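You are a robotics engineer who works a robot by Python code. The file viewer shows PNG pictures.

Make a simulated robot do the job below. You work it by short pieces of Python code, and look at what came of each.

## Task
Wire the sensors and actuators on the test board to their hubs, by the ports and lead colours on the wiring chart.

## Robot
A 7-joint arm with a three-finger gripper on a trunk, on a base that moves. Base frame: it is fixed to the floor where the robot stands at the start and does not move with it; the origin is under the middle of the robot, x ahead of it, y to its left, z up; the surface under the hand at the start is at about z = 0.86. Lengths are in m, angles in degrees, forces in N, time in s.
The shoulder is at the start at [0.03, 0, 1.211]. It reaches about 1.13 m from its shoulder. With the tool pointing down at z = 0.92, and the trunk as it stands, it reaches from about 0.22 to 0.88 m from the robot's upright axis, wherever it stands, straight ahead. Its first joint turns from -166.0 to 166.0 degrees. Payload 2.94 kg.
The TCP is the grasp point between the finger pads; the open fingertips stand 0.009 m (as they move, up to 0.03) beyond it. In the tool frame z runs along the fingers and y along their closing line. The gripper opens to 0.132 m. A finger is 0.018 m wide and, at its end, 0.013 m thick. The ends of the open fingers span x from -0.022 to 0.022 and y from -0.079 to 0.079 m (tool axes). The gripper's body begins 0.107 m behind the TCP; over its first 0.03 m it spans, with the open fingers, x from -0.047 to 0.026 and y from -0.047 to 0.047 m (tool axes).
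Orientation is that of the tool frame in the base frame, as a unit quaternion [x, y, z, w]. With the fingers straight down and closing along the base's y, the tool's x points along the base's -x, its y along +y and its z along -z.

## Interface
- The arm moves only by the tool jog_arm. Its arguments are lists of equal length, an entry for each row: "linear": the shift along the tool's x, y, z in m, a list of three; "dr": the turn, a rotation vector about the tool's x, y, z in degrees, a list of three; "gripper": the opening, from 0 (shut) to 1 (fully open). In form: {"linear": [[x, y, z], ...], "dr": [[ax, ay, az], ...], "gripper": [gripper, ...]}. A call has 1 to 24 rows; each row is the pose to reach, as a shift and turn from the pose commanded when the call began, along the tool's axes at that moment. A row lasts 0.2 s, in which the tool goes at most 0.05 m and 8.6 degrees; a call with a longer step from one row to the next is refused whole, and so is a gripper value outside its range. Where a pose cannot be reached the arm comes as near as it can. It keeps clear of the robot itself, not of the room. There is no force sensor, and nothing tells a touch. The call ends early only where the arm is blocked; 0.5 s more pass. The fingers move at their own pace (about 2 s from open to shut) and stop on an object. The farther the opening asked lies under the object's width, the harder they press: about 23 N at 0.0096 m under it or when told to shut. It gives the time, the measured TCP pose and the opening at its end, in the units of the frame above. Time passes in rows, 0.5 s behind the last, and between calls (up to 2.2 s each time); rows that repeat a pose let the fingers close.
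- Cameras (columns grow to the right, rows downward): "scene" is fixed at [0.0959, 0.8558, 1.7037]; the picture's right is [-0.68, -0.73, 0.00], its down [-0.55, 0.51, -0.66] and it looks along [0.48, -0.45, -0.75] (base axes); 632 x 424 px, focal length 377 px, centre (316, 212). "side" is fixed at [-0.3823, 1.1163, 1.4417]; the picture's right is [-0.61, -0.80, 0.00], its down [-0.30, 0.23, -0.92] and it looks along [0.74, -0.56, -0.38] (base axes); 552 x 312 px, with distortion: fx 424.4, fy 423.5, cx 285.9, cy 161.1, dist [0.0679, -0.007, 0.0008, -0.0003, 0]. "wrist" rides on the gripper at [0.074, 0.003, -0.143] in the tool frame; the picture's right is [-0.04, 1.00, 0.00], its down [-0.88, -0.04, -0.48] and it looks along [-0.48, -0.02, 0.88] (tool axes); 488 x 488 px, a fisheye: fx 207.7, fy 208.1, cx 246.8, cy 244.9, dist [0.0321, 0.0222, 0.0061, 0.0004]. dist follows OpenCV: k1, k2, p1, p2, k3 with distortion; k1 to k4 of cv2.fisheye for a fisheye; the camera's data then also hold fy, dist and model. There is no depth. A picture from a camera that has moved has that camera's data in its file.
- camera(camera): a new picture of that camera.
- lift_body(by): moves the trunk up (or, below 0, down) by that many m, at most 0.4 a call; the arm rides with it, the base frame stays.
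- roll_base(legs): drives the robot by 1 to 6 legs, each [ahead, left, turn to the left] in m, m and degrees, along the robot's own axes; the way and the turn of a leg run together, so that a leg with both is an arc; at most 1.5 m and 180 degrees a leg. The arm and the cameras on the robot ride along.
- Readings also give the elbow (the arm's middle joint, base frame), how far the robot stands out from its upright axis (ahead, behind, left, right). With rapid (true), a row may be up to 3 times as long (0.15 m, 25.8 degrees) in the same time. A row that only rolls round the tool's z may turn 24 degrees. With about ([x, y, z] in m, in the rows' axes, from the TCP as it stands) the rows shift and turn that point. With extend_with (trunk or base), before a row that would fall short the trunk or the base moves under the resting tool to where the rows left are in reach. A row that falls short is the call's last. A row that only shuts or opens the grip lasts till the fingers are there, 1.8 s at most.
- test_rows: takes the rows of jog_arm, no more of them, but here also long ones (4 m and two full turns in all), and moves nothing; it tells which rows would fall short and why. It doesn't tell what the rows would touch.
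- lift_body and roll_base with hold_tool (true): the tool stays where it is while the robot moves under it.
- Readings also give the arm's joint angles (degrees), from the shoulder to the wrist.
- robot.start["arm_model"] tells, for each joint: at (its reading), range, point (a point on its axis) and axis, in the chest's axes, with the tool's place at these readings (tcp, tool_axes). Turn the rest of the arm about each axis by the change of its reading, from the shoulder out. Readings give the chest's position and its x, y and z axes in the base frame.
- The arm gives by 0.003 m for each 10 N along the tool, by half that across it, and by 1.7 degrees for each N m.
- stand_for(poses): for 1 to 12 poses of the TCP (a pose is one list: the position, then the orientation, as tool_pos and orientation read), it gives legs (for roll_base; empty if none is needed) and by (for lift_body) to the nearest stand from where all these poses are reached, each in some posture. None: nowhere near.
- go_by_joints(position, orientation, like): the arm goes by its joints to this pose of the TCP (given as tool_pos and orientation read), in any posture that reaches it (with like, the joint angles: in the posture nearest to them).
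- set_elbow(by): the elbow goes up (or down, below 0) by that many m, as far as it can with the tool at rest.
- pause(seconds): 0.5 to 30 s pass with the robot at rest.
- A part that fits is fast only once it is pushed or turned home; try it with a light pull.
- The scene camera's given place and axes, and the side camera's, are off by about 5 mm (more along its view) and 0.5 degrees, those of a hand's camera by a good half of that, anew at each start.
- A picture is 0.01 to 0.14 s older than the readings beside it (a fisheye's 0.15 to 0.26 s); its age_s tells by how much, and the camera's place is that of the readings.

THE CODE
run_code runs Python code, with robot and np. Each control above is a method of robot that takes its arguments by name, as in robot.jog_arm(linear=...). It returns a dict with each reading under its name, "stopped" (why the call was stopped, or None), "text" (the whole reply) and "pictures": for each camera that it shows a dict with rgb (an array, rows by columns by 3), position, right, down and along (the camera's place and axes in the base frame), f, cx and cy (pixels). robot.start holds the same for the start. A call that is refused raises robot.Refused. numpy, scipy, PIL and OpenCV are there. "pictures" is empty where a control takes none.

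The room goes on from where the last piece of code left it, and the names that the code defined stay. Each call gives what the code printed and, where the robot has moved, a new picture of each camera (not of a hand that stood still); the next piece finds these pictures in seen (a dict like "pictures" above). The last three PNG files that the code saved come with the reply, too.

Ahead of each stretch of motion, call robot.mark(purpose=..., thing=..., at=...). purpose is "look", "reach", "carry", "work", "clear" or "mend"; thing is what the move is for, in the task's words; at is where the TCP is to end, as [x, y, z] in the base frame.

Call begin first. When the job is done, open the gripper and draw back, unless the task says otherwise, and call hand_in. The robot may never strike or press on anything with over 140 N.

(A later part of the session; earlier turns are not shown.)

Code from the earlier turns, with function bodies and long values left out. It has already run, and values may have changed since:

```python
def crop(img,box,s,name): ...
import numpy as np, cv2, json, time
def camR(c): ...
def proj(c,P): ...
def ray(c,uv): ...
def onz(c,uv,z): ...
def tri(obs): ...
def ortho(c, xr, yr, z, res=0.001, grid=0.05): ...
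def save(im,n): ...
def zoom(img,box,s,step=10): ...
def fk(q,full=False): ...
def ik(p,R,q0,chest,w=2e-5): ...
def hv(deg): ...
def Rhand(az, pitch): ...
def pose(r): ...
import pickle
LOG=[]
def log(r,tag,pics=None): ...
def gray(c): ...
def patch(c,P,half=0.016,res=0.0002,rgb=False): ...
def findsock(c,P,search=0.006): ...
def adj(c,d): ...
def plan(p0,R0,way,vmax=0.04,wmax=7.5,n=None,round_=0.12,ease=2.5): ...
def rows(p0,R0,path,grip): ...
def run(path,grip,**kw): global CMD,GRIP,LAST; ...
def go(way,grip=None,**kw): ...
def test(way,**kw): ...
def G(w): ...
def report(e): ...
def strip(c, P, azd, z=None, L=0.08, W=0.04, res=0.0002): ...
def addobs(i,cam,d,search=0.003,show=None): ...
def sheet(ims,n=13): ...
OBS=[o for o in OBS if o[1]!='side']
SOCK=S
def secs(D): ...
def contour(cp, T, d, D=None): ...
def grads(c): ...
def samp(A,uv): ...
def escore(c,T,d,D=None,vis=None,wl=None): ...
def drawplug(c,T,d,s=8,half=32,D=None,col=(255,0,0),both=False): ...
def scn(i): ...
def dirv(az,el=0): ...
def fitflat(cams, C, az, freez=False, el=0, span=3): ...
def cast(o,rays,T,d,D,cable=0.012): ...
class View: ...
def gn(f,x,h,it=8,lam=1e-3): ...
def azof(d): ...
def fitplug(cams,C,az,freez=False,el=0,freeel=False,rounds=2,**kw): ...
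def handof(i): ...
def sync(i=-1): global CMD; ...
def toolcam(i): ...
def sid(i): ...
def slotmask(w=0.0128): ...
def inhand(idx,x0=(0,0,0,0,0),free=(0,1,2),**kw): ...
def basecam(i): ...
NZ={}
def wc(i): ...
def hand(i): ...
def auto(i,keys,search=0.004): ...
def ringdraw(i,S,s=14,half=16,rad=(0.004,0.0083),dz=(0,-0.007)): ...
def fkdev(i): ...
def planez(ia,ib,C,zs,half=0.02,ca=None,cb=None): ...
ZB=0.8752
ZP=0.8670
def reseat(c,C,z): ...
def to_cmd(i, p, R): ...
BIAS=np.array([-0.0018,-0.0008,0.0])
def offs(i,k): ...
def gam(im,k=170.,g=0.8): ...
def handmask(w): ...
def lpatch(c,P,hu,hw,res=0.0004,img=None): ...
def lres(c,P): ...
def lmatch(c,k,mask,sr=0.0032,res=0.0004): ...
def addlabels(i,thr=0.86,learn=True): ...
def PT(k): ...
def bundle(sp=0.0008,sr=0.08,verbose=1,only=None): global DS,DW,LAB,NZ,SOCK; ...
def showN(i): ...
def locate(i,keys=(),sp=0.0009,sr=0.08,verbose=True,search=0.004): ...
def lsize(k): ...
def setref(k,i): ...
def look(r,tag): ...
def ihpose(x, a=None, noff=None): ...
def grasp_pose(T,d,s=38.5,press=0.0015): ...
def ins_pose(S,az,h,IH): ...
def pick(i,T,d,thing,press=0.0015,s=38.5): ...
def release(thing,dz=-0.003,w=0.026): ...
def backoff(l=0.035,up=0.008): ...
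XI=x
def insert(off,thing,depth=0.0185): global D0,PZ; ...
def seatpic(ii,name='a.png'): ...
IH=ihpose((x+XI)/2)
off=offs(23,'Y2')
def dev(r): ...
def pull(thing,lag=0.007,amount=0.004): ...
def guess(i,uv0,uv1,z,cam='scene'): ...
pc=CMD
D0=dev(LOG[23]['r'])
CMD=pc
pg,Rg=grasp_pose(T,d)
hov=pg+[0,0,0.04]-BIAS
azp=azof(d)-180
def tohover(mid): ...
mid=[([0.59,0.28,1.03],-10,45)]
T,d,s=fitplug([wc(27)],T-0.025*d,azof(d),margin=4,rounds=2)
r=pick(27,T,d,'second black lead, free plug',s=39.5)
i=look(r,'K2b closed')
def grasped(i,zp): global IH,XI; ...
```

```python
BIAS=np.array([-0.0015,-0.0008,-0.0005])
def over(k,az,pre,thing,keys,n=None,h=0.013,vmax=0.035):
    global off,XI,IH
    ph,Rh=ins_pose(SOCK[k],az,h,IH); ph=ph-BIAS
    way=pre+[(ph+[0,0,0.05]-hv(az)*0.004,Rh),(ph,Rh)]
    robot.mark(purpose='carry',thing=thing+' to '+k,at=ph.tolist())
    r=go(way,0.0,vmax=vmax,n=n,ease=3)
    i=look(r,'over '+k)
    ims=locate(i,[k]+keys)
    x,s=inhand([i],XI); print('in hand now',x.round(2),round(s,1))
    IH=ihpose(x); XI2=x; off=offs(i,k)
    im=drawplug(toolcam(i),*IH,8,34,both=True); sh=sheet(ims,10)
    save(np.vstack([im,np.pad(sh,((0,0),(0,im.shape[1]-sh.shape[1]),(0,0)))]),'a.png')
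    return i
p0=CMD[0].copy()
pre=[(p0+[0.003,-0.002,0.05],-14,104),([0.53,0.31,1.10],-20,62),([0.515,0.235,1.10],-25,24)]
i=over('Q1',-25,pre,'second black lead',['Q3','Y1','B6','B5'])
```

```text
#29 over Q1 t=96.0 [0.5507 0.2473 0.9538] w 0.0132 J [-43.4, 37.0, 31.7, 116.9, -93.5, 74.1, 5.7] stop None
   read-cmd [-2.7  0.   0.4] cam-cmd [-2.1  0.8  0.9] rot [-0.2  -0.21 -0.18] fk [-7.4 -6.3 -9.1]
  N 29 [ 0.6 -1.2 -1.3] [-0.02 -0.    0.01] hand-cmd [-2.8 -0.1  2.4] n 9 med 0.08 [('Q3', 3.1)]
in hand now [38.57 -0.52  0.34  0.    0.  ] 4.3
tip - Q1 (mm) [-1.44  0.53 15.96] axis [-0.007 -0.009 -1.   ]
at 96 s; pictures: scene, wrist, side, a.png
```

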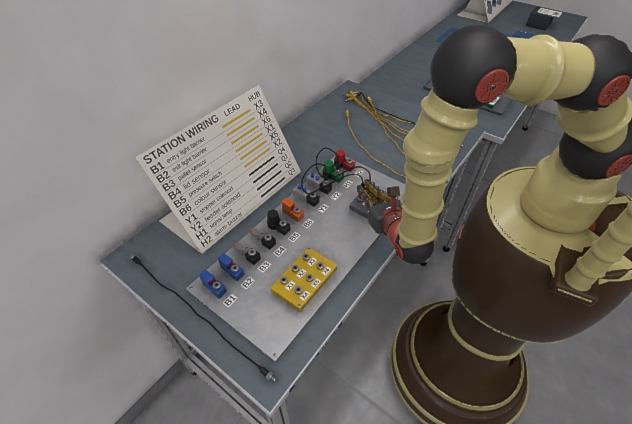

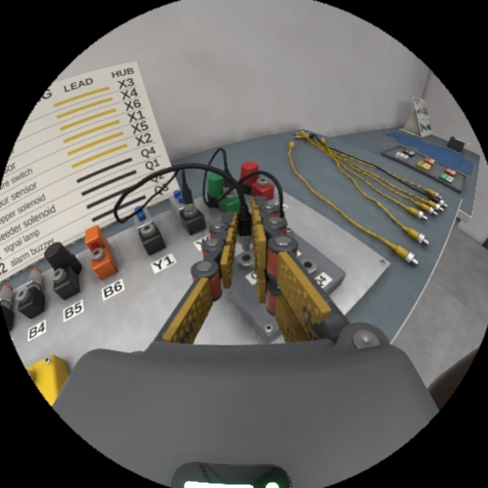

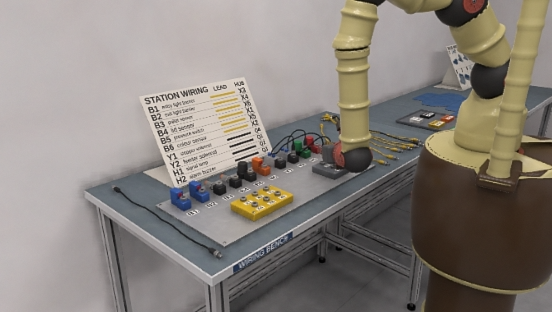

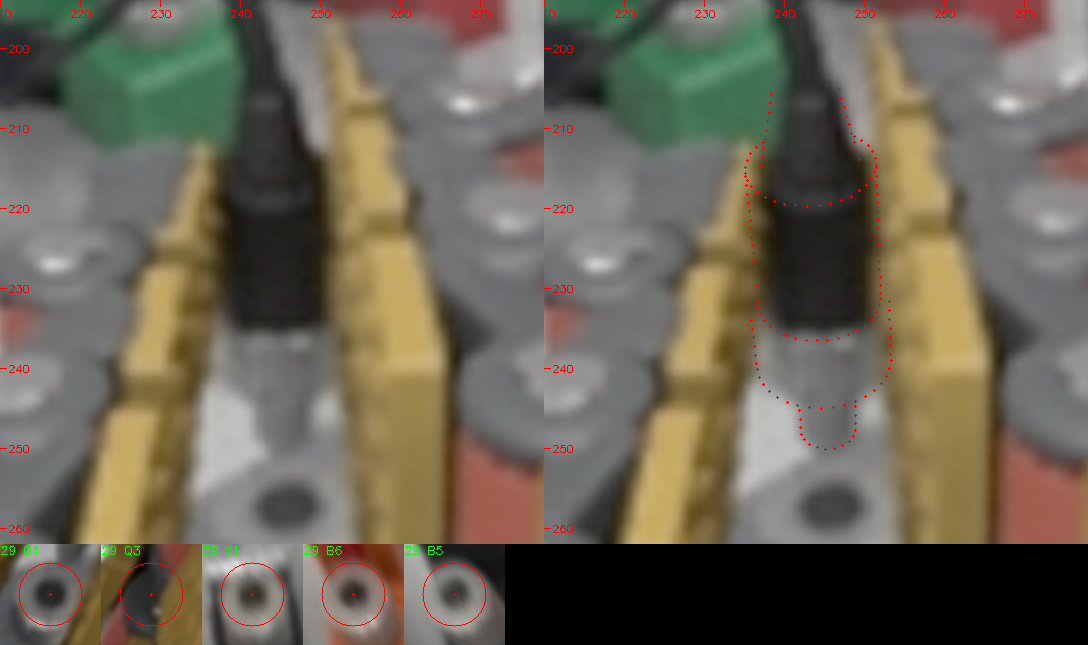

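```python
def relook(i,pics=None):
    pics=pics or {k:robot.camera(camera=k)['pictures'][k] for k in ('scene','side','wrist')}
    e=dict(LOG[i]); e['pics']=dict(pics); e.pop('bc',None); LOG.append(e); pickle.dump(e,open('log%03d.pkl'%(len(LOG)-1),'wb')); return len(LOG)-1
OBS[:]=[o for o in OBS if not((o[0],o[2]) in ((29,'Q3'),(28,'Q3')))]
locate(29)
j=relook(29,seen); print(j,seen['wrist']['position'],LOG[29]['pics']['wrist']['position'],seen['wrist'].get('age_s'),LOG[29]['pics']['wrist'].get('age_s'))
locate(j,['Q1','Y1','B6','B5']); offs(29,'Q1'); offs(j,'Q1')
print(open('now.json').read()[:600])
```

```text
N 29 [ 0.5 -1.2 -1.1] [-0.01  0.02  0.02] hand-cmd [-2.6 -0.1  2.3] n 8 med 0.05 []
30 [0.4447 0.2953 1.0653] [0.4447 0.2953 1.0653] 0.171 0.171
  N 30 [ 0.5 -1.3 -1.1] [-0.01  0.02  0.02] hand-cmd [-2.5 -0.1  2.3] n 8 med 0.05 []
tip - Q1 (mm) [-1.24  0.57 15.84] axis [-0.007 -0.009 -1.   ]
tip - Q1 (mm) [-1.23  0.55 15.86] axis [-0.007 -0.009 -1.   ]
{"scene": "pics/166_scene", "wrist": "pics/166_wrist", "side": "pics/166_side"}
at 96 s; pictures: none, as the robot has not moved
```

```python
OBS[:]=[o for o in OBS if o[0]!=30]
IH=ihpose([38.6,-0.35,0.1,0,0]); off=offs(29,'Q1')
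r,ok=insert(off,'second black lead into Q1',depth=0.018)
i=look(r,'K2b home Q1'); locate(i,['Y1','B6']); offs(i,'Q1'); seatpic([29,i,26])
```

```text
tip - Q1 (mm) [-1.26  0.52 15.81] axis [-0.005 -0.005 -1.   ]
entry lag (fk mm, read mm, pitch) [6.08 1.81 0.18]
NOT ENTERED?
#31 K2b home Q1 t=97.4 [0.553  0.2462 0.9358] w 0.0123 J [-43.1, 39.6, 32.5, 114.7, -94.2, 74.4, 7.1] stop None
   read-cmd [-1.7 -0.5  2.2] cam-cmd [-1.9 -0.3  2.4] rot [-0.17  0.   -0.21] fk [-5.9 -5.1 -8. ]
  N 31 [-0.   0.3 -0.2] [ 0.01  0.01 -0.01] hand-cmd [-2.2 -0.2  2.2] n 5 med 0.05 []
tip - Q1 (mm) [ 0.48 -0.1  -4.  ] axis [-0.003 -0.006 -1.   ]
at 97 s; pictures: scene, wrist, side, a.png
```

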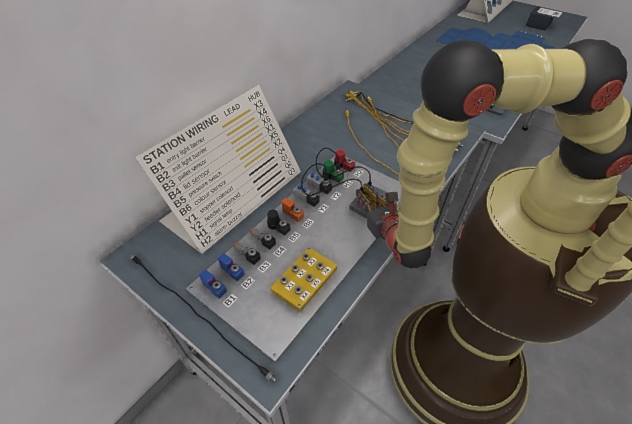

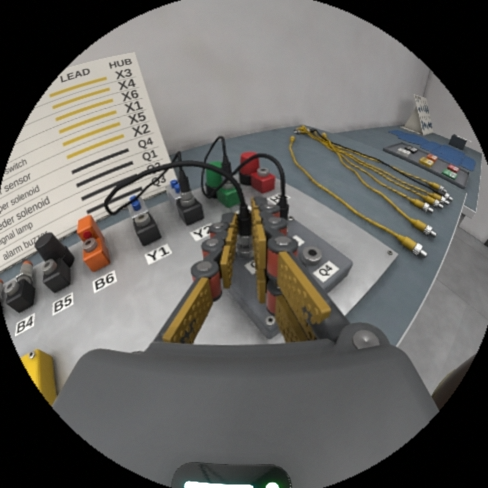

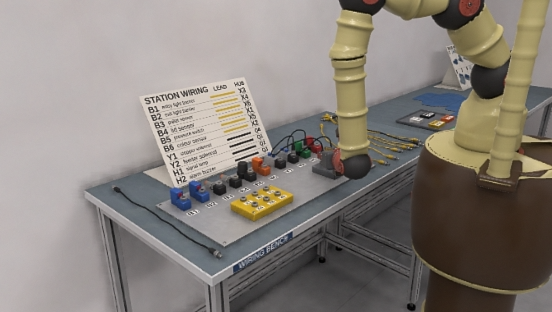

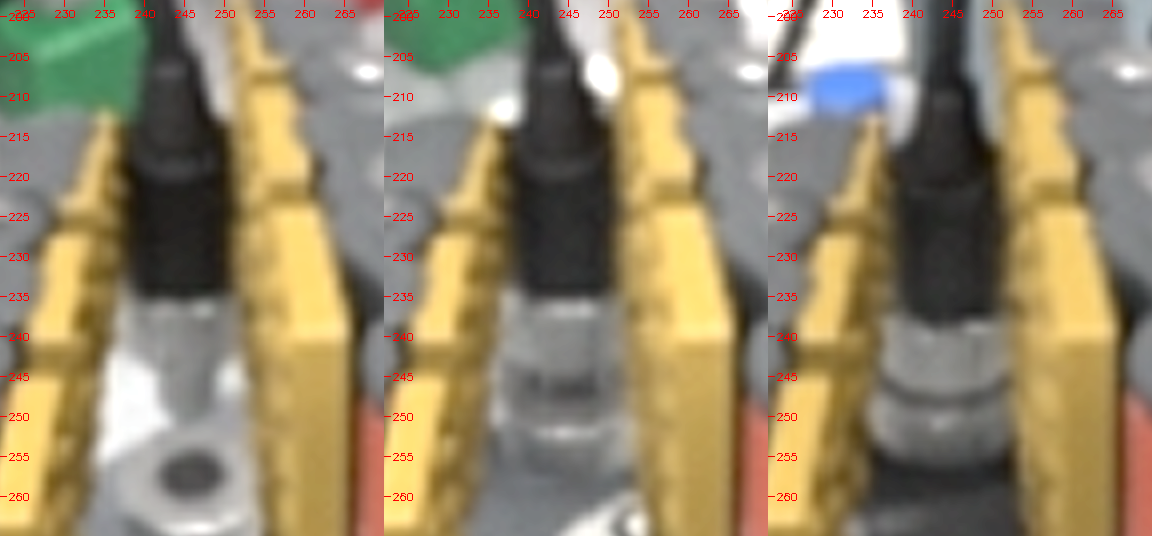

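```python
def pushhome(depth=0.018,start=0.004):
    r=run([(PZ+[0,0,-h],CMD[1]) for h in np.linspace(start,depth,7)[1:]],0.0); print('push lag',(dev(r)-D0).round(2)); return r
r=pushhome()
i=look(r,'K2b home Q1'); locate(i,['Y1','B6']); offs(i,'Q1'); seatpic([31,i,20])
```

```text
push lag [11.24  7.71  1.7 ]
#32 K2b home Q1 t=98.7 [0.5521 0.2462 0.9277] w 0.0123 J [-43.3, 41.8, 32.9, 112.8, -93.7, 75.9, 7.6] stop None
   read-cmd [-2.6 -0.5  8.1] cam-cmd [-2.4  1.   8.9] rot [-0.32  1.57 -0.16] fk [-4.7 -4.3 -2.9]
  N 32 [ 0.1 -1.1  0.3] [ 0.42  0.02 -0.02] hand-cmd [-2.3  0.   8.3] n 7 med 0.14 []
tip - Q1 (mm) [  1.09  -0.21 -11.43] axis [ 0.016 -0.013 -1.   ]
at 99 s; pictures: scene, wrist, side, a.png
```

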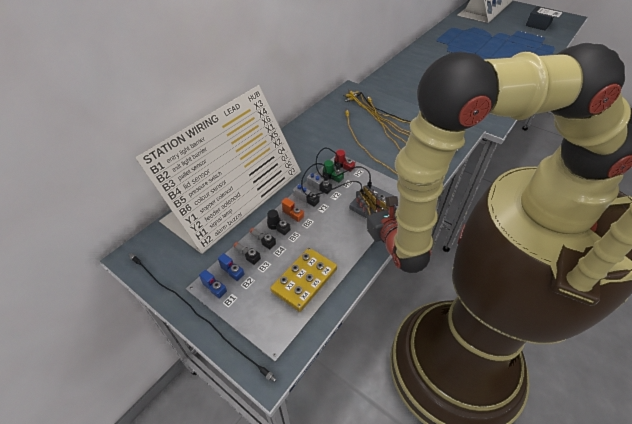

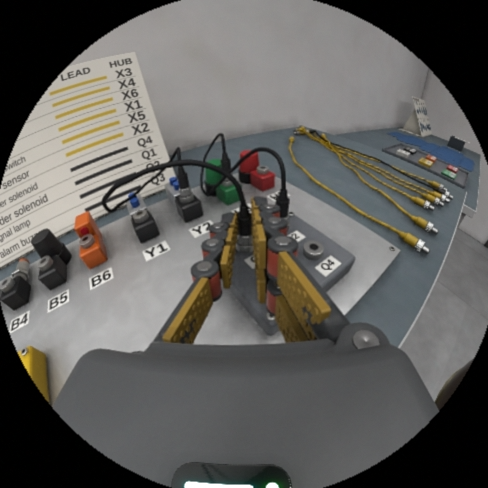

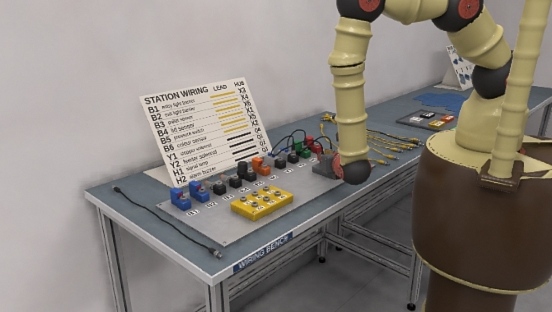

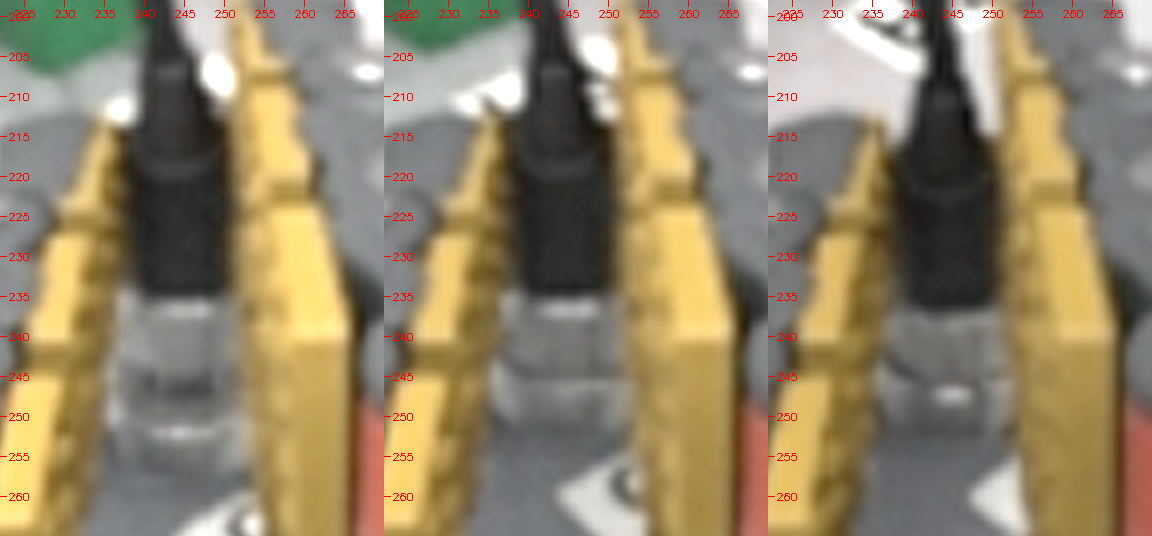

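```python
def pull(thing,lag=0.007,amount=0.004):
    p,R=CMD; pn=p+[0,0,lag]; z0=LAST['tool_pos'][2]; robot.mark(purpose='work',thing=thing+', light pull',at=pn.tolist())
    r=run([(pn,R),(pn+[0,0,amount],R)],0.0); d=dev(r)-D0; rise=(r['tool_pos'][2]-z0)*1e3
    print('pull lag',d.round(2),'hand rose %.1f mm of %.1f'%(rise,(lag+amount)*1e3)); return d[1]<-1.2 and d[2]<-0.15
T,d=guess(32,(275.5,380.5),(263,369),ZP)
pg,Rg=grasp_pose(T,d); hov=pg+[0,0,0.04]-BIAS; azp=(azof(d))%360-180
mid=[([0.48,0.36,1.05],-20,42),([0.42,0.62,1.04],-5,85)]
print(azp,hov,test(tohover(mid)))
if pull('second black lead in Q1',0.0065):
    release('second black lead in Q1')
    robot.mark(purpose='reach',thing='third black lead, near plug',at=pg.tolist())
    r=go(tohover(mid),G(0.028),vmax=0.045)
    i=look(r,'hover K4a'); save(sheet(locate(i,['X1','X2','X3','X4','X5','X6','B1','B2','B3']),9),'c.png')
    T,d,s=fitplug([wc(i)],T-0.025*d,azof(d),margin=4,rounds=3); print(T,azof(d),s)
    save(drawplug(wc(i),T,d,8,28,both=True),'a.png')
    save(np.hstack([zoom(scn(i)['rgb'],(280,135,400,225),6),zoom(sid(i)['rgb'],(250,110,360,200),6)]),'b.png')
```

```text
plug [0.3528 0.7403 0.867 ] -170.0 3.6
10.006646332669874 [0.3926 0.7478 0.9323] every row is in reach
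pull lag [ 3.74 -1.59 -0.  ] hand rose 1.2 mm of 10.5
at 99 s; pictures: scene, wrist, side
```

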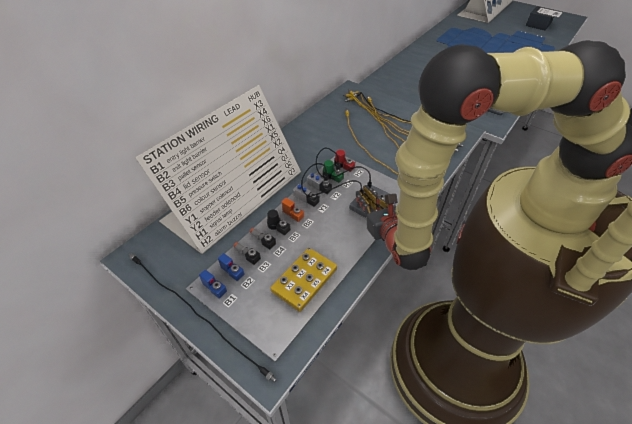

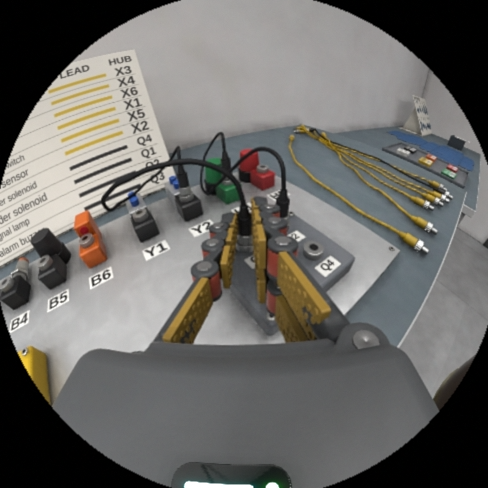

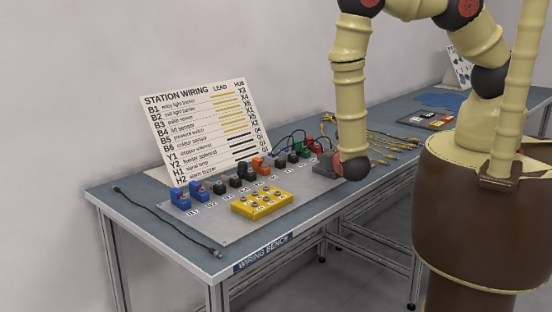

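```python
def pull(thing,amount=0.004):
    p,R=CMD; lag=float(np.clip((dev(LAST)-D0)[1]*1e-3,0.004,0.009)); pn=p+[0,0,lag]; z0=LAST['tool_pos'][2]; robot.mark(purpose='work',thing=thing+', light pull',at=pn.tolist())
    r=run([(pn,R),(pn+[0,0,amount],R)],0.0); d=dev(r)-D0; rise=(r['tool_pos'][2]-z0)*1e3
    print('pull lag',d.round(2),'hand rose %.1f mm of %.1f'%(rise,(lag+amount)*1e3)); return rise<3.2
release('second black lead in Q1',dz=-0.002)
robot.mark(purpose='reach',thing='third black lead, near plug',at=pg.tolist())
r=go(tohover(mid),G(0.028),vmax=0.045)
i=look(r,'hover K4a'); save(sheet(locate(i,['X1','X2','X3','X4','X5','X6','B1','B2','B3']),9),'c.png')
T,d,s=fitplug([wc(i)],T-0.025*d,azof(d),margin=4,rounds=3); print(T,azof(d),s)
save(drawplug(wc(i),T,d,8,28,both=True),'a.png')
save(np.hstack([zoom(scn(i)['rgb'],(280,135,400,225),6),zoom(sid(i)['rgb'],(250,110,360,200),6)]),'b.png')
```

```text
#33 hover K4a t=104.5 [0.3909 0.7475 0.9317] w 0.0278 J [-47.2, 64.1, -2.0, 61.6, 14.8, 65.7, -130.7] stop None
   read-cmd [-1.7 -0.3 -0.6] cam-cmd [-1.7  0.7 -1. ] rot [-0.06 -0.22 -0.01] fk [-6.7 -7.9 -6.1]
  N 33 [-0.2  0.4 -0. ] [-0.03  0.03  0.01] hand-cmd [-1.9  0.4 -0.6] n 9 med 0.17 [('X1', 1.2), ('X2', 6.4), ('X6', 0.6)]
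[0.3532 0.741  0.867 ] -169.81171248997975 3.75835583121223
at 105 s; pictures: scene, wrist, side, c.png, a.png, b.png
```

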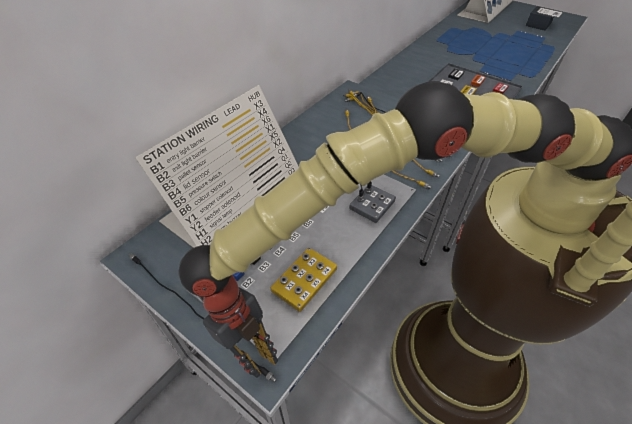

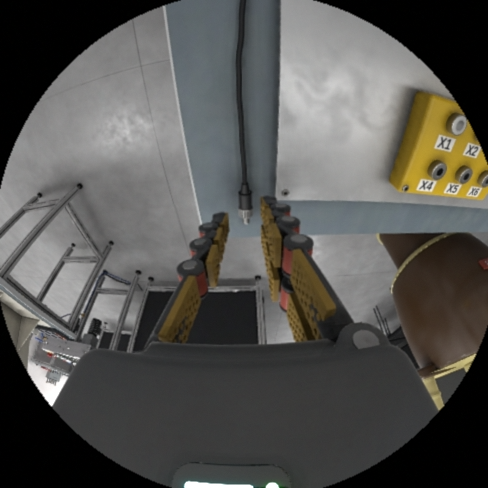

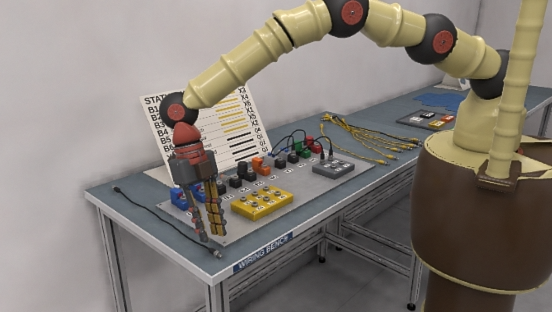

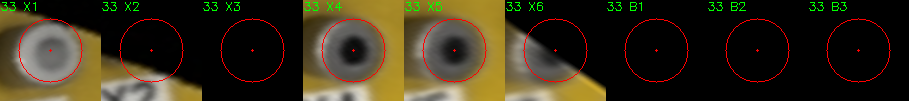

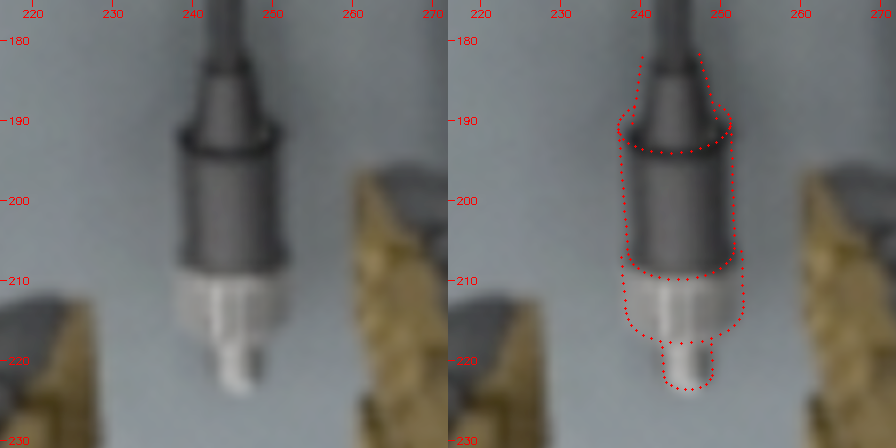

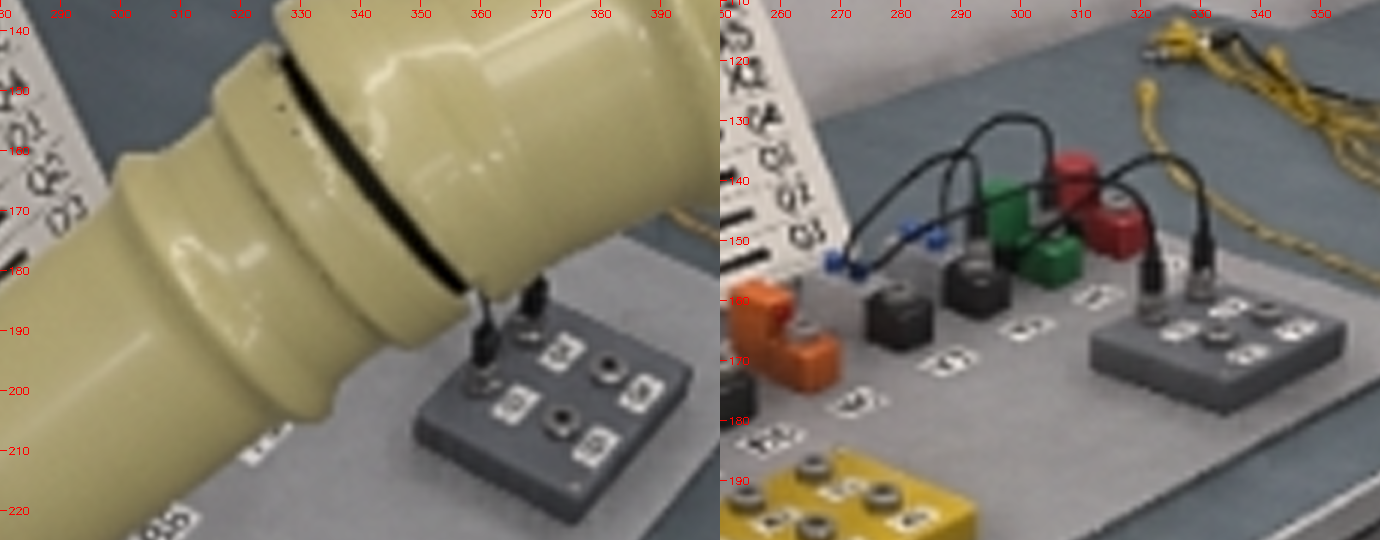

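```python
def auto(i,keys,search=0.004,force=()):
    c=wc(i); ims=[]; mask=handmask(LOG[i]['r']['width']); t=np.linspace(0,6.28,12)
    for k in keys:
        OBS[:]=[o for o in OBS if not(o[0]==i and o[1]=='wrist' and o[2]==k)]
        uv=np.round(proj(c,SOCK[k]+0.009*np.c_[np.cos(t),np.sin(t),0*t])).astype(int)
        if uv.min()<0 or uv.max()>487: continue
        if k not in force and not mask[uv[:,1],uv[:,0]].all(): continue
        u,Q,s=findsock(c,SOCK[k],search); u,Q,s=findsock(c,Q,0.002)
        good=s>8 and (k in force or np.linalg.norm(Q-SOCK[k])<0.0045)
        if good: OBS.append((i,'wrist',k,u))
        im=patch(c,Q,0.014,0.00028,True)[0].copy(); cv2.circle(im,(50,50),32,(255,0,0),1); cv2.circle(im,(50,50),1,(255,0,0),-1); cv2.putText(im,'%s %d%s'%(k,s,'' if good else ' NO'),(0,10),0,0.4,(0,255,0),1); ims.append(im)
    return ims
_loc=locate
def locate(i,keys=(),force=(),**kw):
    ims=auto(i,keys,force=force) if keys else []
    _loc(i,(),**kw); return ims
OBS[:]=[o for o in OBS if o[0]!=33]; NZ.pop(33)
for k in ('X1','X4','X5'): setref('L'+k,33)
OBS[:]=[o for o in OBS if o[2] not in('LX1','LX4','LX5')]
locate(33,['X4','X5'])
save(np.hstack([zoom(scn(32)['rgb'],(285,140,375,215),7),zoom(wc(32)['rgb'],(90,130,265,255),4.2)]),'a.png')
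```

```text
N 33 [-0.1  0.1  0.1] [-0.01 -0.   -0.01] hand-cmd [-1.8  0.2 -0.8] n 5 med 0.12 []
at 105 s; pictures: a.png
```

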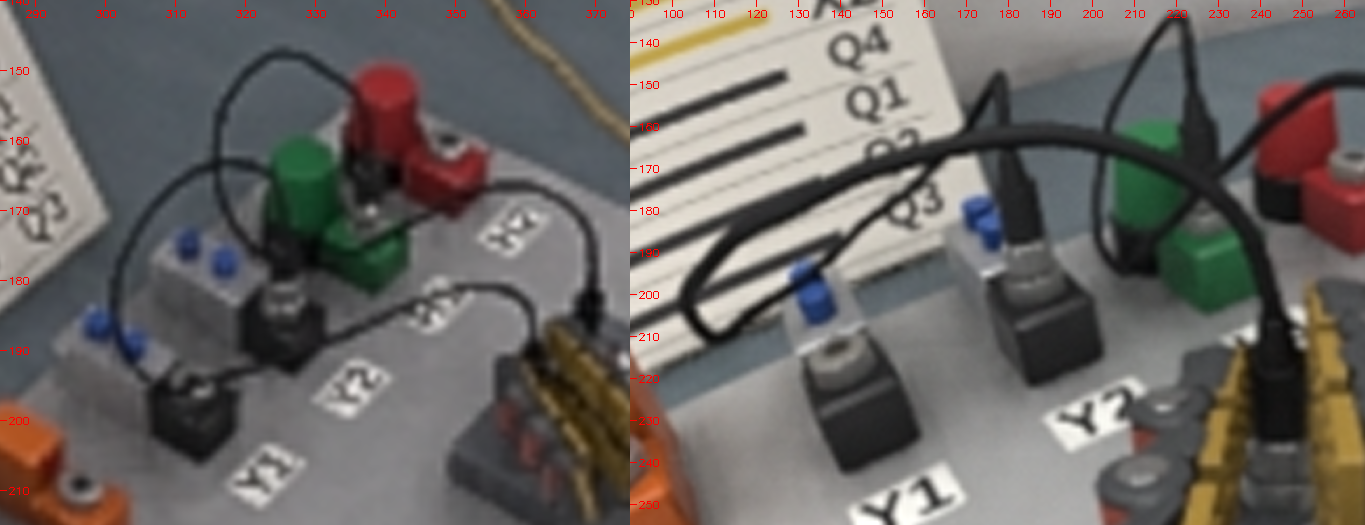

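```python
def curve3d(ca,A_,cb,B_):
    from scipy.interpolate import splprep,splev
    B_=np.array(B_,float); tck,u=splprep(B_.T,s=0,k=2); Bd=np.array(splev(np.linspace(0,1,400),tck)).T
    rb=ray(cb,Bd); out=[]
    for a in A_:
        ra=ray(ca,np.array(a,float)); n=np.cross(ra,cb['position']-ca['position']); e=rb@n
        c=[tri([(ca,np.array(a,float)),(cb,Bd[j])])[0] for j in np.where(e[:-1]*e[1:]<0)[0]]
        print(a,[p.round(3).tolist() for p in c if 0.86<p[2]<1.1])
curve3d(scn(32),[(322,164),(312,165),(304,173),(301,183),(303,191),(308,195.3),(314,195),(322,192.5),(333,187),(345,182),(355,181.5)],wc(32),[(180,165),(178,148),(170,160),(152,176),(134,194),(120,204),(110,209.5),(103.5,203),(108,191),(122,179),(145,169.5),(165,164),(190,161.5),(215,167),(233,179),(243,200)])
print(SOCK['Y1'])
```

```text
(322, 164) [[0.715, 0.26, 0.957], [0.714, 0.261, 0.958], [0.745, 0.231, 0.92]]
(312, 165) [[0.763, 0.258, 0.92], [0.749, 0.269, 0.937], [0.759, 0.261, 0.925]]
(304, 173) [[0.754, 0.299, 0.919], [0.742, 0.31, 0.933]]
(301, 183) [[0.735, 0.328, 0.909], [0.711, 0.349, 0.939]]
(303, 191) [[0.702, 0.349, 0.914], [0.685, 0.364, 0.936]]
(308, 195.3) [[0.671, 0.357, 0.923], [0.667, 0.361, 0.93]]
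(314, 195) [[0.654, 0.349, 0.932], [0.647, 0.356, 0.942]]
(322, 192.5) [[0.638, 0.334, 0.944], [0.626, 0.345, 0.96]]
(333, 187) [[0.62, 0.308, 0.961], [0.609, 0.319, 0.976]]
(345, 182) [[0.597, 0.285, 0.981], [0.598, 0.284, 0.98]]
(355, 181.5) [[0.581, 0.262, 0.979], [0.613, 0.223, 0.932]]
[0.6808 0.3311 0.9025]
at 105 s; pictures: none, as the robot has not moved
```

```python
T,d,s=fitplug([wc(33)],T-0.025*d,azof(d),margin=4,rounds=2)
r=pick(33,T,d,'third black lead, near plug',s=39.5,press=0.0008)
i=look(r,'K4a closed'); locate(i,['X4','X5']); grasped(i,ZP)
p0=CMD[0].copy()
wa=[(p0+[0.003,0,0.05],10,106),([0.47,0.755,1.10],8,78),([0.52,0.745,1.25],5,48),([0.50,0.70,1.39],2,26)]
wb=[([0.415,0.42,1.38],-3,20)]
print(test(wa+wb))
```

```text
#34 K4a closed t=106.5 [0.3927 0.7451 0.8938] w 0.0129 J [-47.1, 67.1, -1.0, 59.7, 14.9, 64.0, -131.2] stop None
   read-cmd [-2.2 -2.6  0.5] cam-cmd [-2.1 -0.9  0.6] rot [-0.22 -0.35  0.3 ] fk [-7.2 -8.2 -6.2]
  N 34 [-0.1 -0.4  0.8] [-0.01  0.01  0.02] hand-cmd [-2.4 -1.7 -0.3] n 3 med 0.13 []
in hand [39.32 -0.23  1.65  0.    0.  ] 4.4 low corner z 0.8580 tip z-plane -0.1 mm
every row is in reach
at 107 s; pictures: scene, wrist, side, a.png
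```

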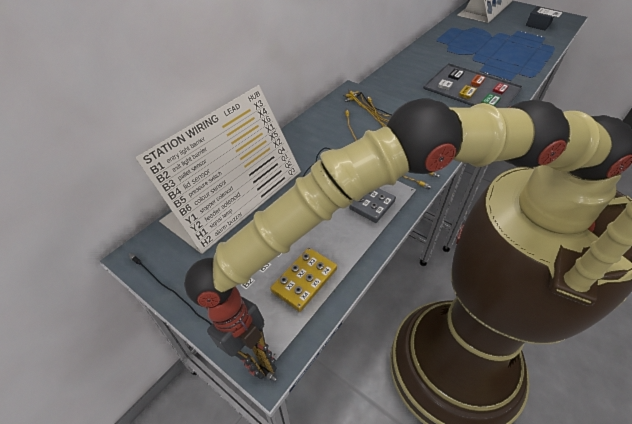

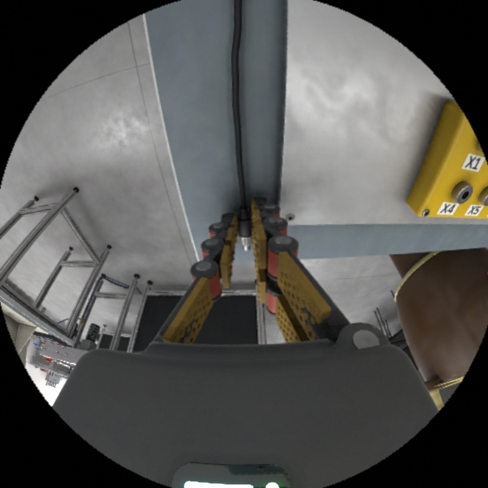

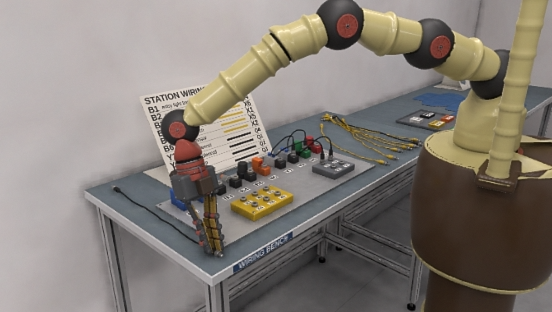

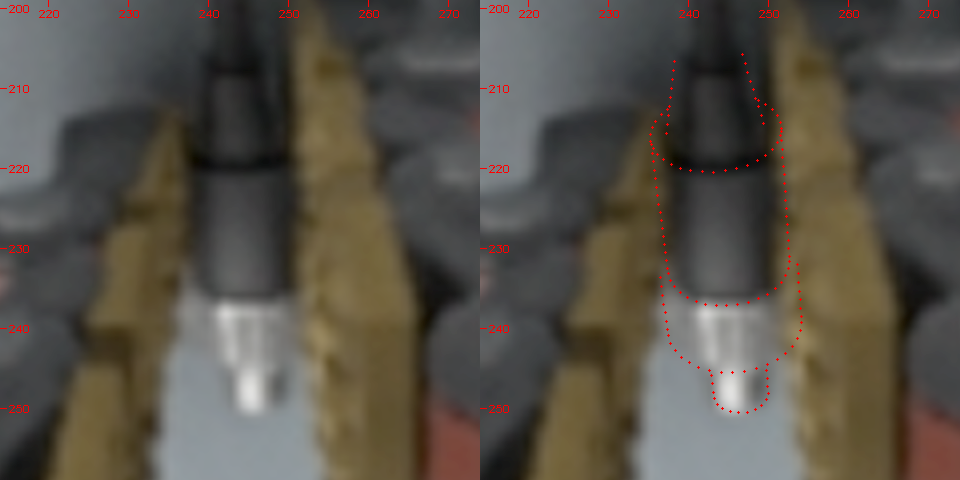

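```python
def over(k,az,pre,thing,keys,n=None,h=0.013,vmax=0.035,ease=3):
    global off,XI,IH,XH
    ph,Rh=ins_pose(SOCK[k],az,h,ihpose(XI*[1,1,0.5,0,0])); ph=ph-BIAS
    way=pre+[(ph+[0,0,0.05]-hv(az)*0.004,Rh),(ph,Rh)]
    robot.mark(purpose='carry',thing=thing+' to '+k,at=ph.tolist())
    r=go(way,0.0,vmax=vmax,n=n,ease=ease)
    i=look(r,'over '+k)
    ims=locate(i,[k]+keys,force=[k])
    x,s=inhand([i],XI); print('in hand now',x.round(2),round(s,1),'at grip',XI.round(2))
    XH=x; IH=ihpose(x); off=offs(i,k)
    im=drawplug(toolcam(i),*IH,8,34,both=True); sh=sheet(ims[:10],10)
    save(np.vstack([im,np.pad(sh,((0,0),(0,im.shape[1]-sh.shape[1]),(0,0)))]),'a.png')
    return i
robot.mark(purpose='carry',thing='third black lead to Y1',at=(SOCK['Y1']+[-0.025,0,0.05]).tolist())
r=go(wa,0.0,vmax=0.035,ease=3,tail=0)
if not r.get('bad'): r=go(wb,0.0,vmax=0.035,ease=6,tail=0,n=14)
if not r.get('bad'):
    i=over('Y1',5,[([0.418,0.412,1.29],-3,18),([0.50,0.37,1.245],0,17),([0.61,0.345,1.10],3,16)],'third black lead',['B6','B5','B4','B3','H2'],n=24,ease=4)
```

```text
#35 over Y1 t=120.3 [0.6554 0.3289 0.9561] w 0.0129 J [-28.4, 30.8, 42.8, 109.0, -137.6, 76.0, 2.6] stop None
   read-cmd [-0.7 -0.3 -0. ] cam-cmd [-0.5 -0.1 -0.4] rot [-0.1  -0.21 -0.23] fk [ -6.3  -5.7 -15.4]
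  N 35 [ 1.5  0.8 -0.6] [-0.01  0.06  0.02] hand-cmd [-1.5 -1.6 -0.4] n 10 med 0.08 []
in hand now [39.86  0.52  0.79  0.    0.  ] 4.7 at grip [39.32 -0.23  1.65  0.    0.  ]
tip - Y1 (mm) [-0.04 -1.72 12.49] axis [-0.003 -0.004 -1.   ]
at 120 s; pictures: scene, wrist, side, a.png
```

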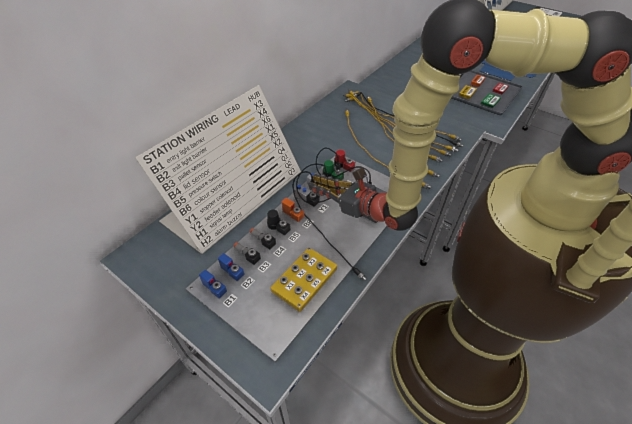

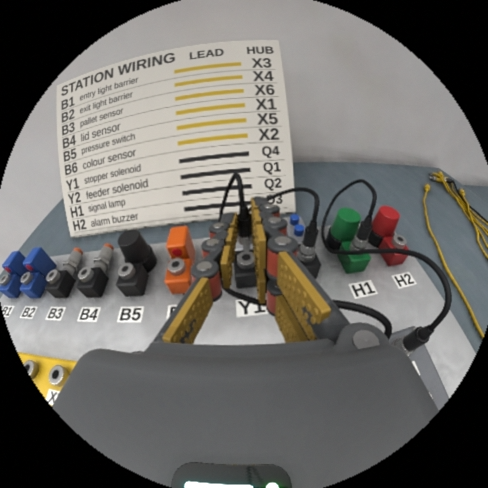

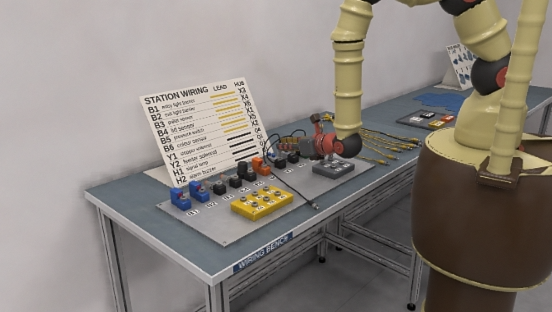

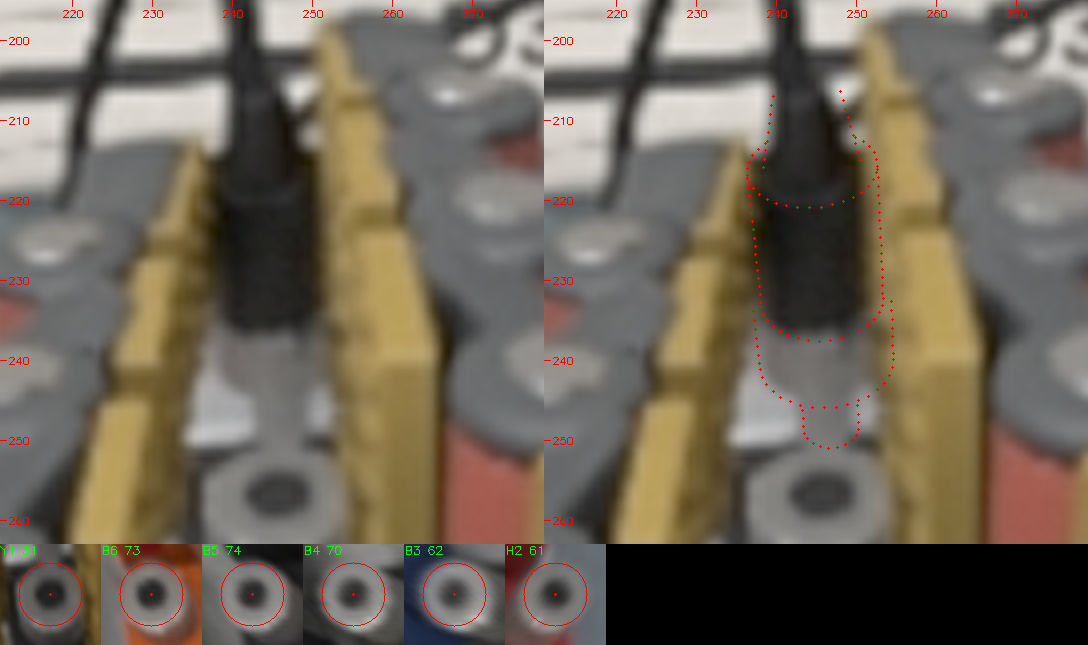

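```python
IH=ihpose([39.3,-0.15,1.1,0,0]); off=offs(35,'Y1')
save(np.hstack([ortho(scn(35),(0.33,0.8),(0.2,0.55),0.867,res=0.0007),cv2.resize(drawplug(toolcam(35),*IH,10,30),(672,672))]),'a.png')
T,d=guess(35,(365,279),(355,268),ZP)
```

```text
tip - Y1 (mm) [-0.08 -1.22 13.06] axis [-0.002 -0.009 -1.   ]
plug [0.3885 0.4147 0.867 ] 177.3 5.1
at 120 s; pictures: a.png
```

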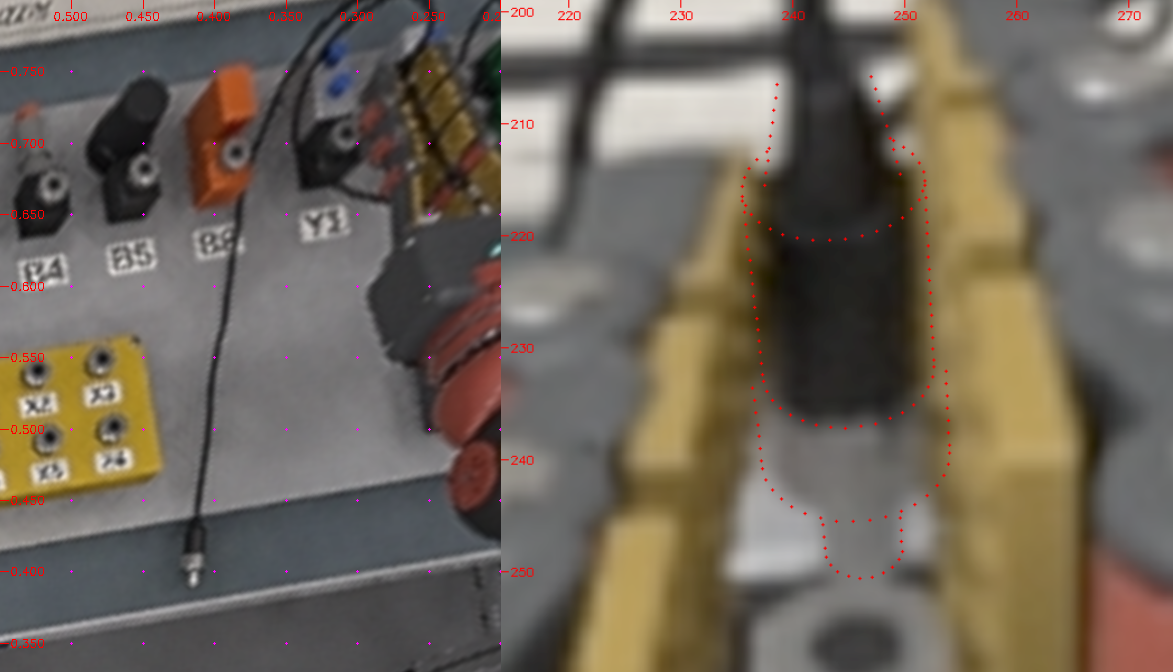

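```python
def brow(i):
    # row of the body/nut boundary in the wrist picture
    a=LOG[i]['pics']['wrist']['rgb'][222:246,242:248].astype(float).mean(1)
    if a[2:5].mean(0)[0]>a[2:5].mean(0)[2]*1.5: g=(a[:,0]-a[:,2])/(a.sum(1)+1); g=-g
    else: g=a.mean(1)
    dg=np.diff(g); j=int(np.argmax(dg[1:-1]))+1; w=np.clip(dg[j-1:j+2],0,None)
    return 222.5+j+(w[2]-w[0])/w.sum()
def insert(k,thing,keys,depth=0.018):
    global PZ,D0
    ih=len(LOG)-1; PZ=CMD[0]-off; R=CMD[1]; D0=dev(LAST)
    robot.mark(purpose='work',thing=thing+' into '+k,at=(PZ-[0,0,0.0115]).tolist())
    r=run([(PZ+[0,0,h],R) for h in (max(off[2]-0.004,0.006),0.003,0.0005,-0.002,-0.004)],0.0)
    d1=dev(r)-D0; i=look(r,'entry '+k); locate(i,keys); o=offs(i,k); sl=brow(i)-brow(ih)
    print('entry lag',d1.round(2),'slip px %.1f'%sl)
    if o[2]>-0.002 or abs(sl)>1.3 or d1[2]>0.55 or r.get('bad'):
        print('NOT ENTERED?'); seatpic([ih,i]); return False
    r=pushhome(depth); j=look(r,'home '+k); locate(j,keys); o=offs(j,k); print('slip px %.1f'%(brow(j)-brow(ih))); seatpic([ih,i,j]); return True
ok=insert('Y1','third black lead',['B6','B5','B4','B3','H2'])
T,d=guess(len(LOG)-1,(365,279),(355,268),ZP)
```

```text
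#36 entry Y1 t=121.6 [0.6551 0.3287 0.9402] w 0.0129 J [-28.5, 33.1, 43.5, 107.1, -137.7, 76.9, 3.3] stop None
   read-cmd [-1.1 -1.7  1.1] cam-cmd [-1.4 -0.5  1.6] rot [-0.09 -0.03 -0.28] fk [ -6.3  -5.9 -14.9]
  N 36 [ 0.1  0.2 -0.4] [-0.01  0.04 -0.02] hand-cmd [-1.6 -1.1  1.6] n 9 med 0.05 []
tip - Y1 (mm) [ 0.01  0.5  -1.98] axis [ 0.001 -0.009 -1.   ]
entry lag [7.49 1.16 0.09] slip px -0.3
NOT ENTERED?
plug [0.3888 0.4146 0.867 ] 177.4 5.1
at 122 s; pictures: scene, wrist, side, a.png
```

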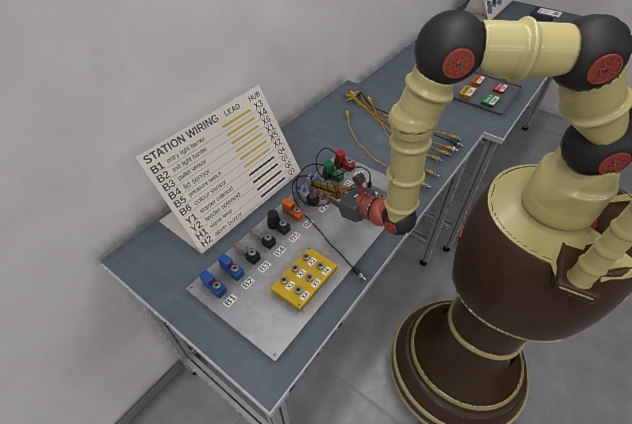

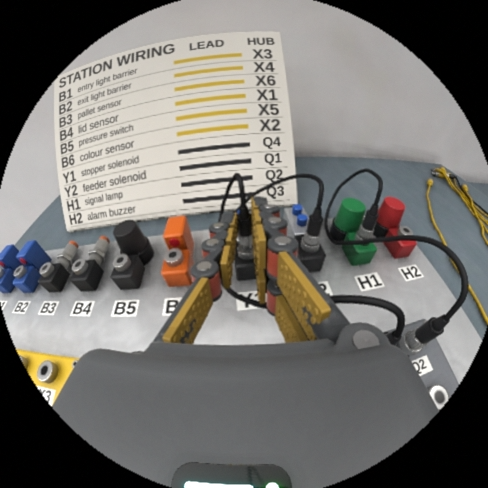

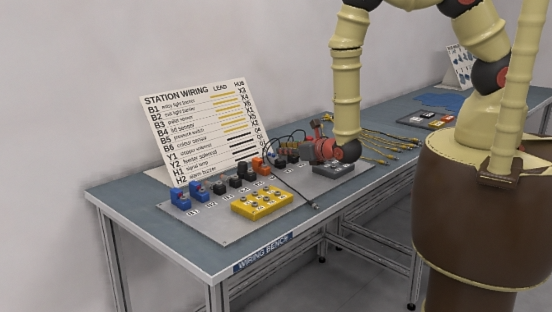

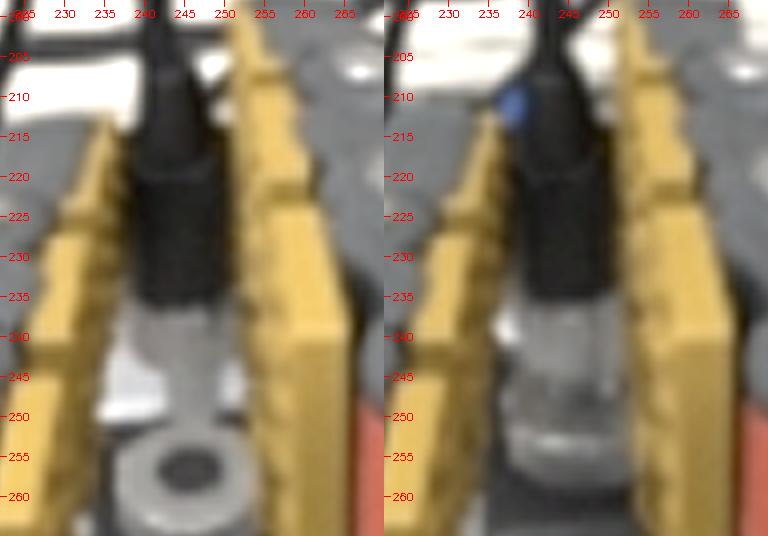

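```python
def insert(k,thing,keys,depth=0.018):
    global PZ,D0
    ih=len(LOG)-1; PZ=CMD[0]-off; R=CMD[1]; D0=dev(LAST)
    robot.mark(purpose='work',thing=thing+' into '+k,at=(PZ-[0,0,0.0115]).tolist())
    r=run([(PZ+[0,0,h],R) for h in (max(off[2]-0.004,0.006),0.003,0.0,-0.003,-0.005)],0.0)
    d1=dev(r)-D0; i=look(r,'entry '+k); locate(i,keys); o=offs(i,k); sl=brow(i)-brow(ih)
    print('entry lag',d1.round(2),'slip px %.1f'%sl)
    if o[2]>-0.0017 or abs(sl)>1.3 or d1[2]>0.6 or r.get('bad'):
        print('NOT ENTERED?'); seatpic([ih,i]); return False
    r=pushhome(depth,0.005); j=look(r,'home '+k); locate(j,keys); o=offs(j,k); print('slip px %.1f'%(brow(j)-brow(ih))); seatpic([ih,i,j]); return True
r=pushhome(); j=look(r,'home Y1'); locate(j,['B6','B5','B4','B3','H2']); offs(j,'Y1'); print(brow(j)-brow(35)); seatpic([24,j,26])
T,d=guess(j,(365,279),(355,268),ZP)
```

```text
push lag [10.86  5.26  0.8 ]
#37 home Y1 t=123.0 [0.6529 0.3291 0.9303] w 0.0129 J [-28.7, 35.0, 44.0, 105.4, -137.3, 78.1, 3.8] stop None
   read-cmd [-3.3 -1.3  5.2] cam-cmd [-2.6 -0.4  6.2] rot [-0.24  0.89 -0.19] fk [ -5.3  -5.2 -11.5]
  N 37 [ 0.5 -0.8  0.3] [0.01 0.07 0.05] hand-cmd [-2.1 -1.1  6. ] n 10 med 0.06 [('H2', 0.4), ('LQ2', 0.8)]
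tip - Y1 (mm) [  0.1    0.44 -11.11] axis [ 0.016 -0.008 -1.   ]
-0.35218941113072333
plug [0.3882 0.4154 0.867 ] 176.5 5.0
at 123 s; pictures: scene, wrist, side, a.png
```

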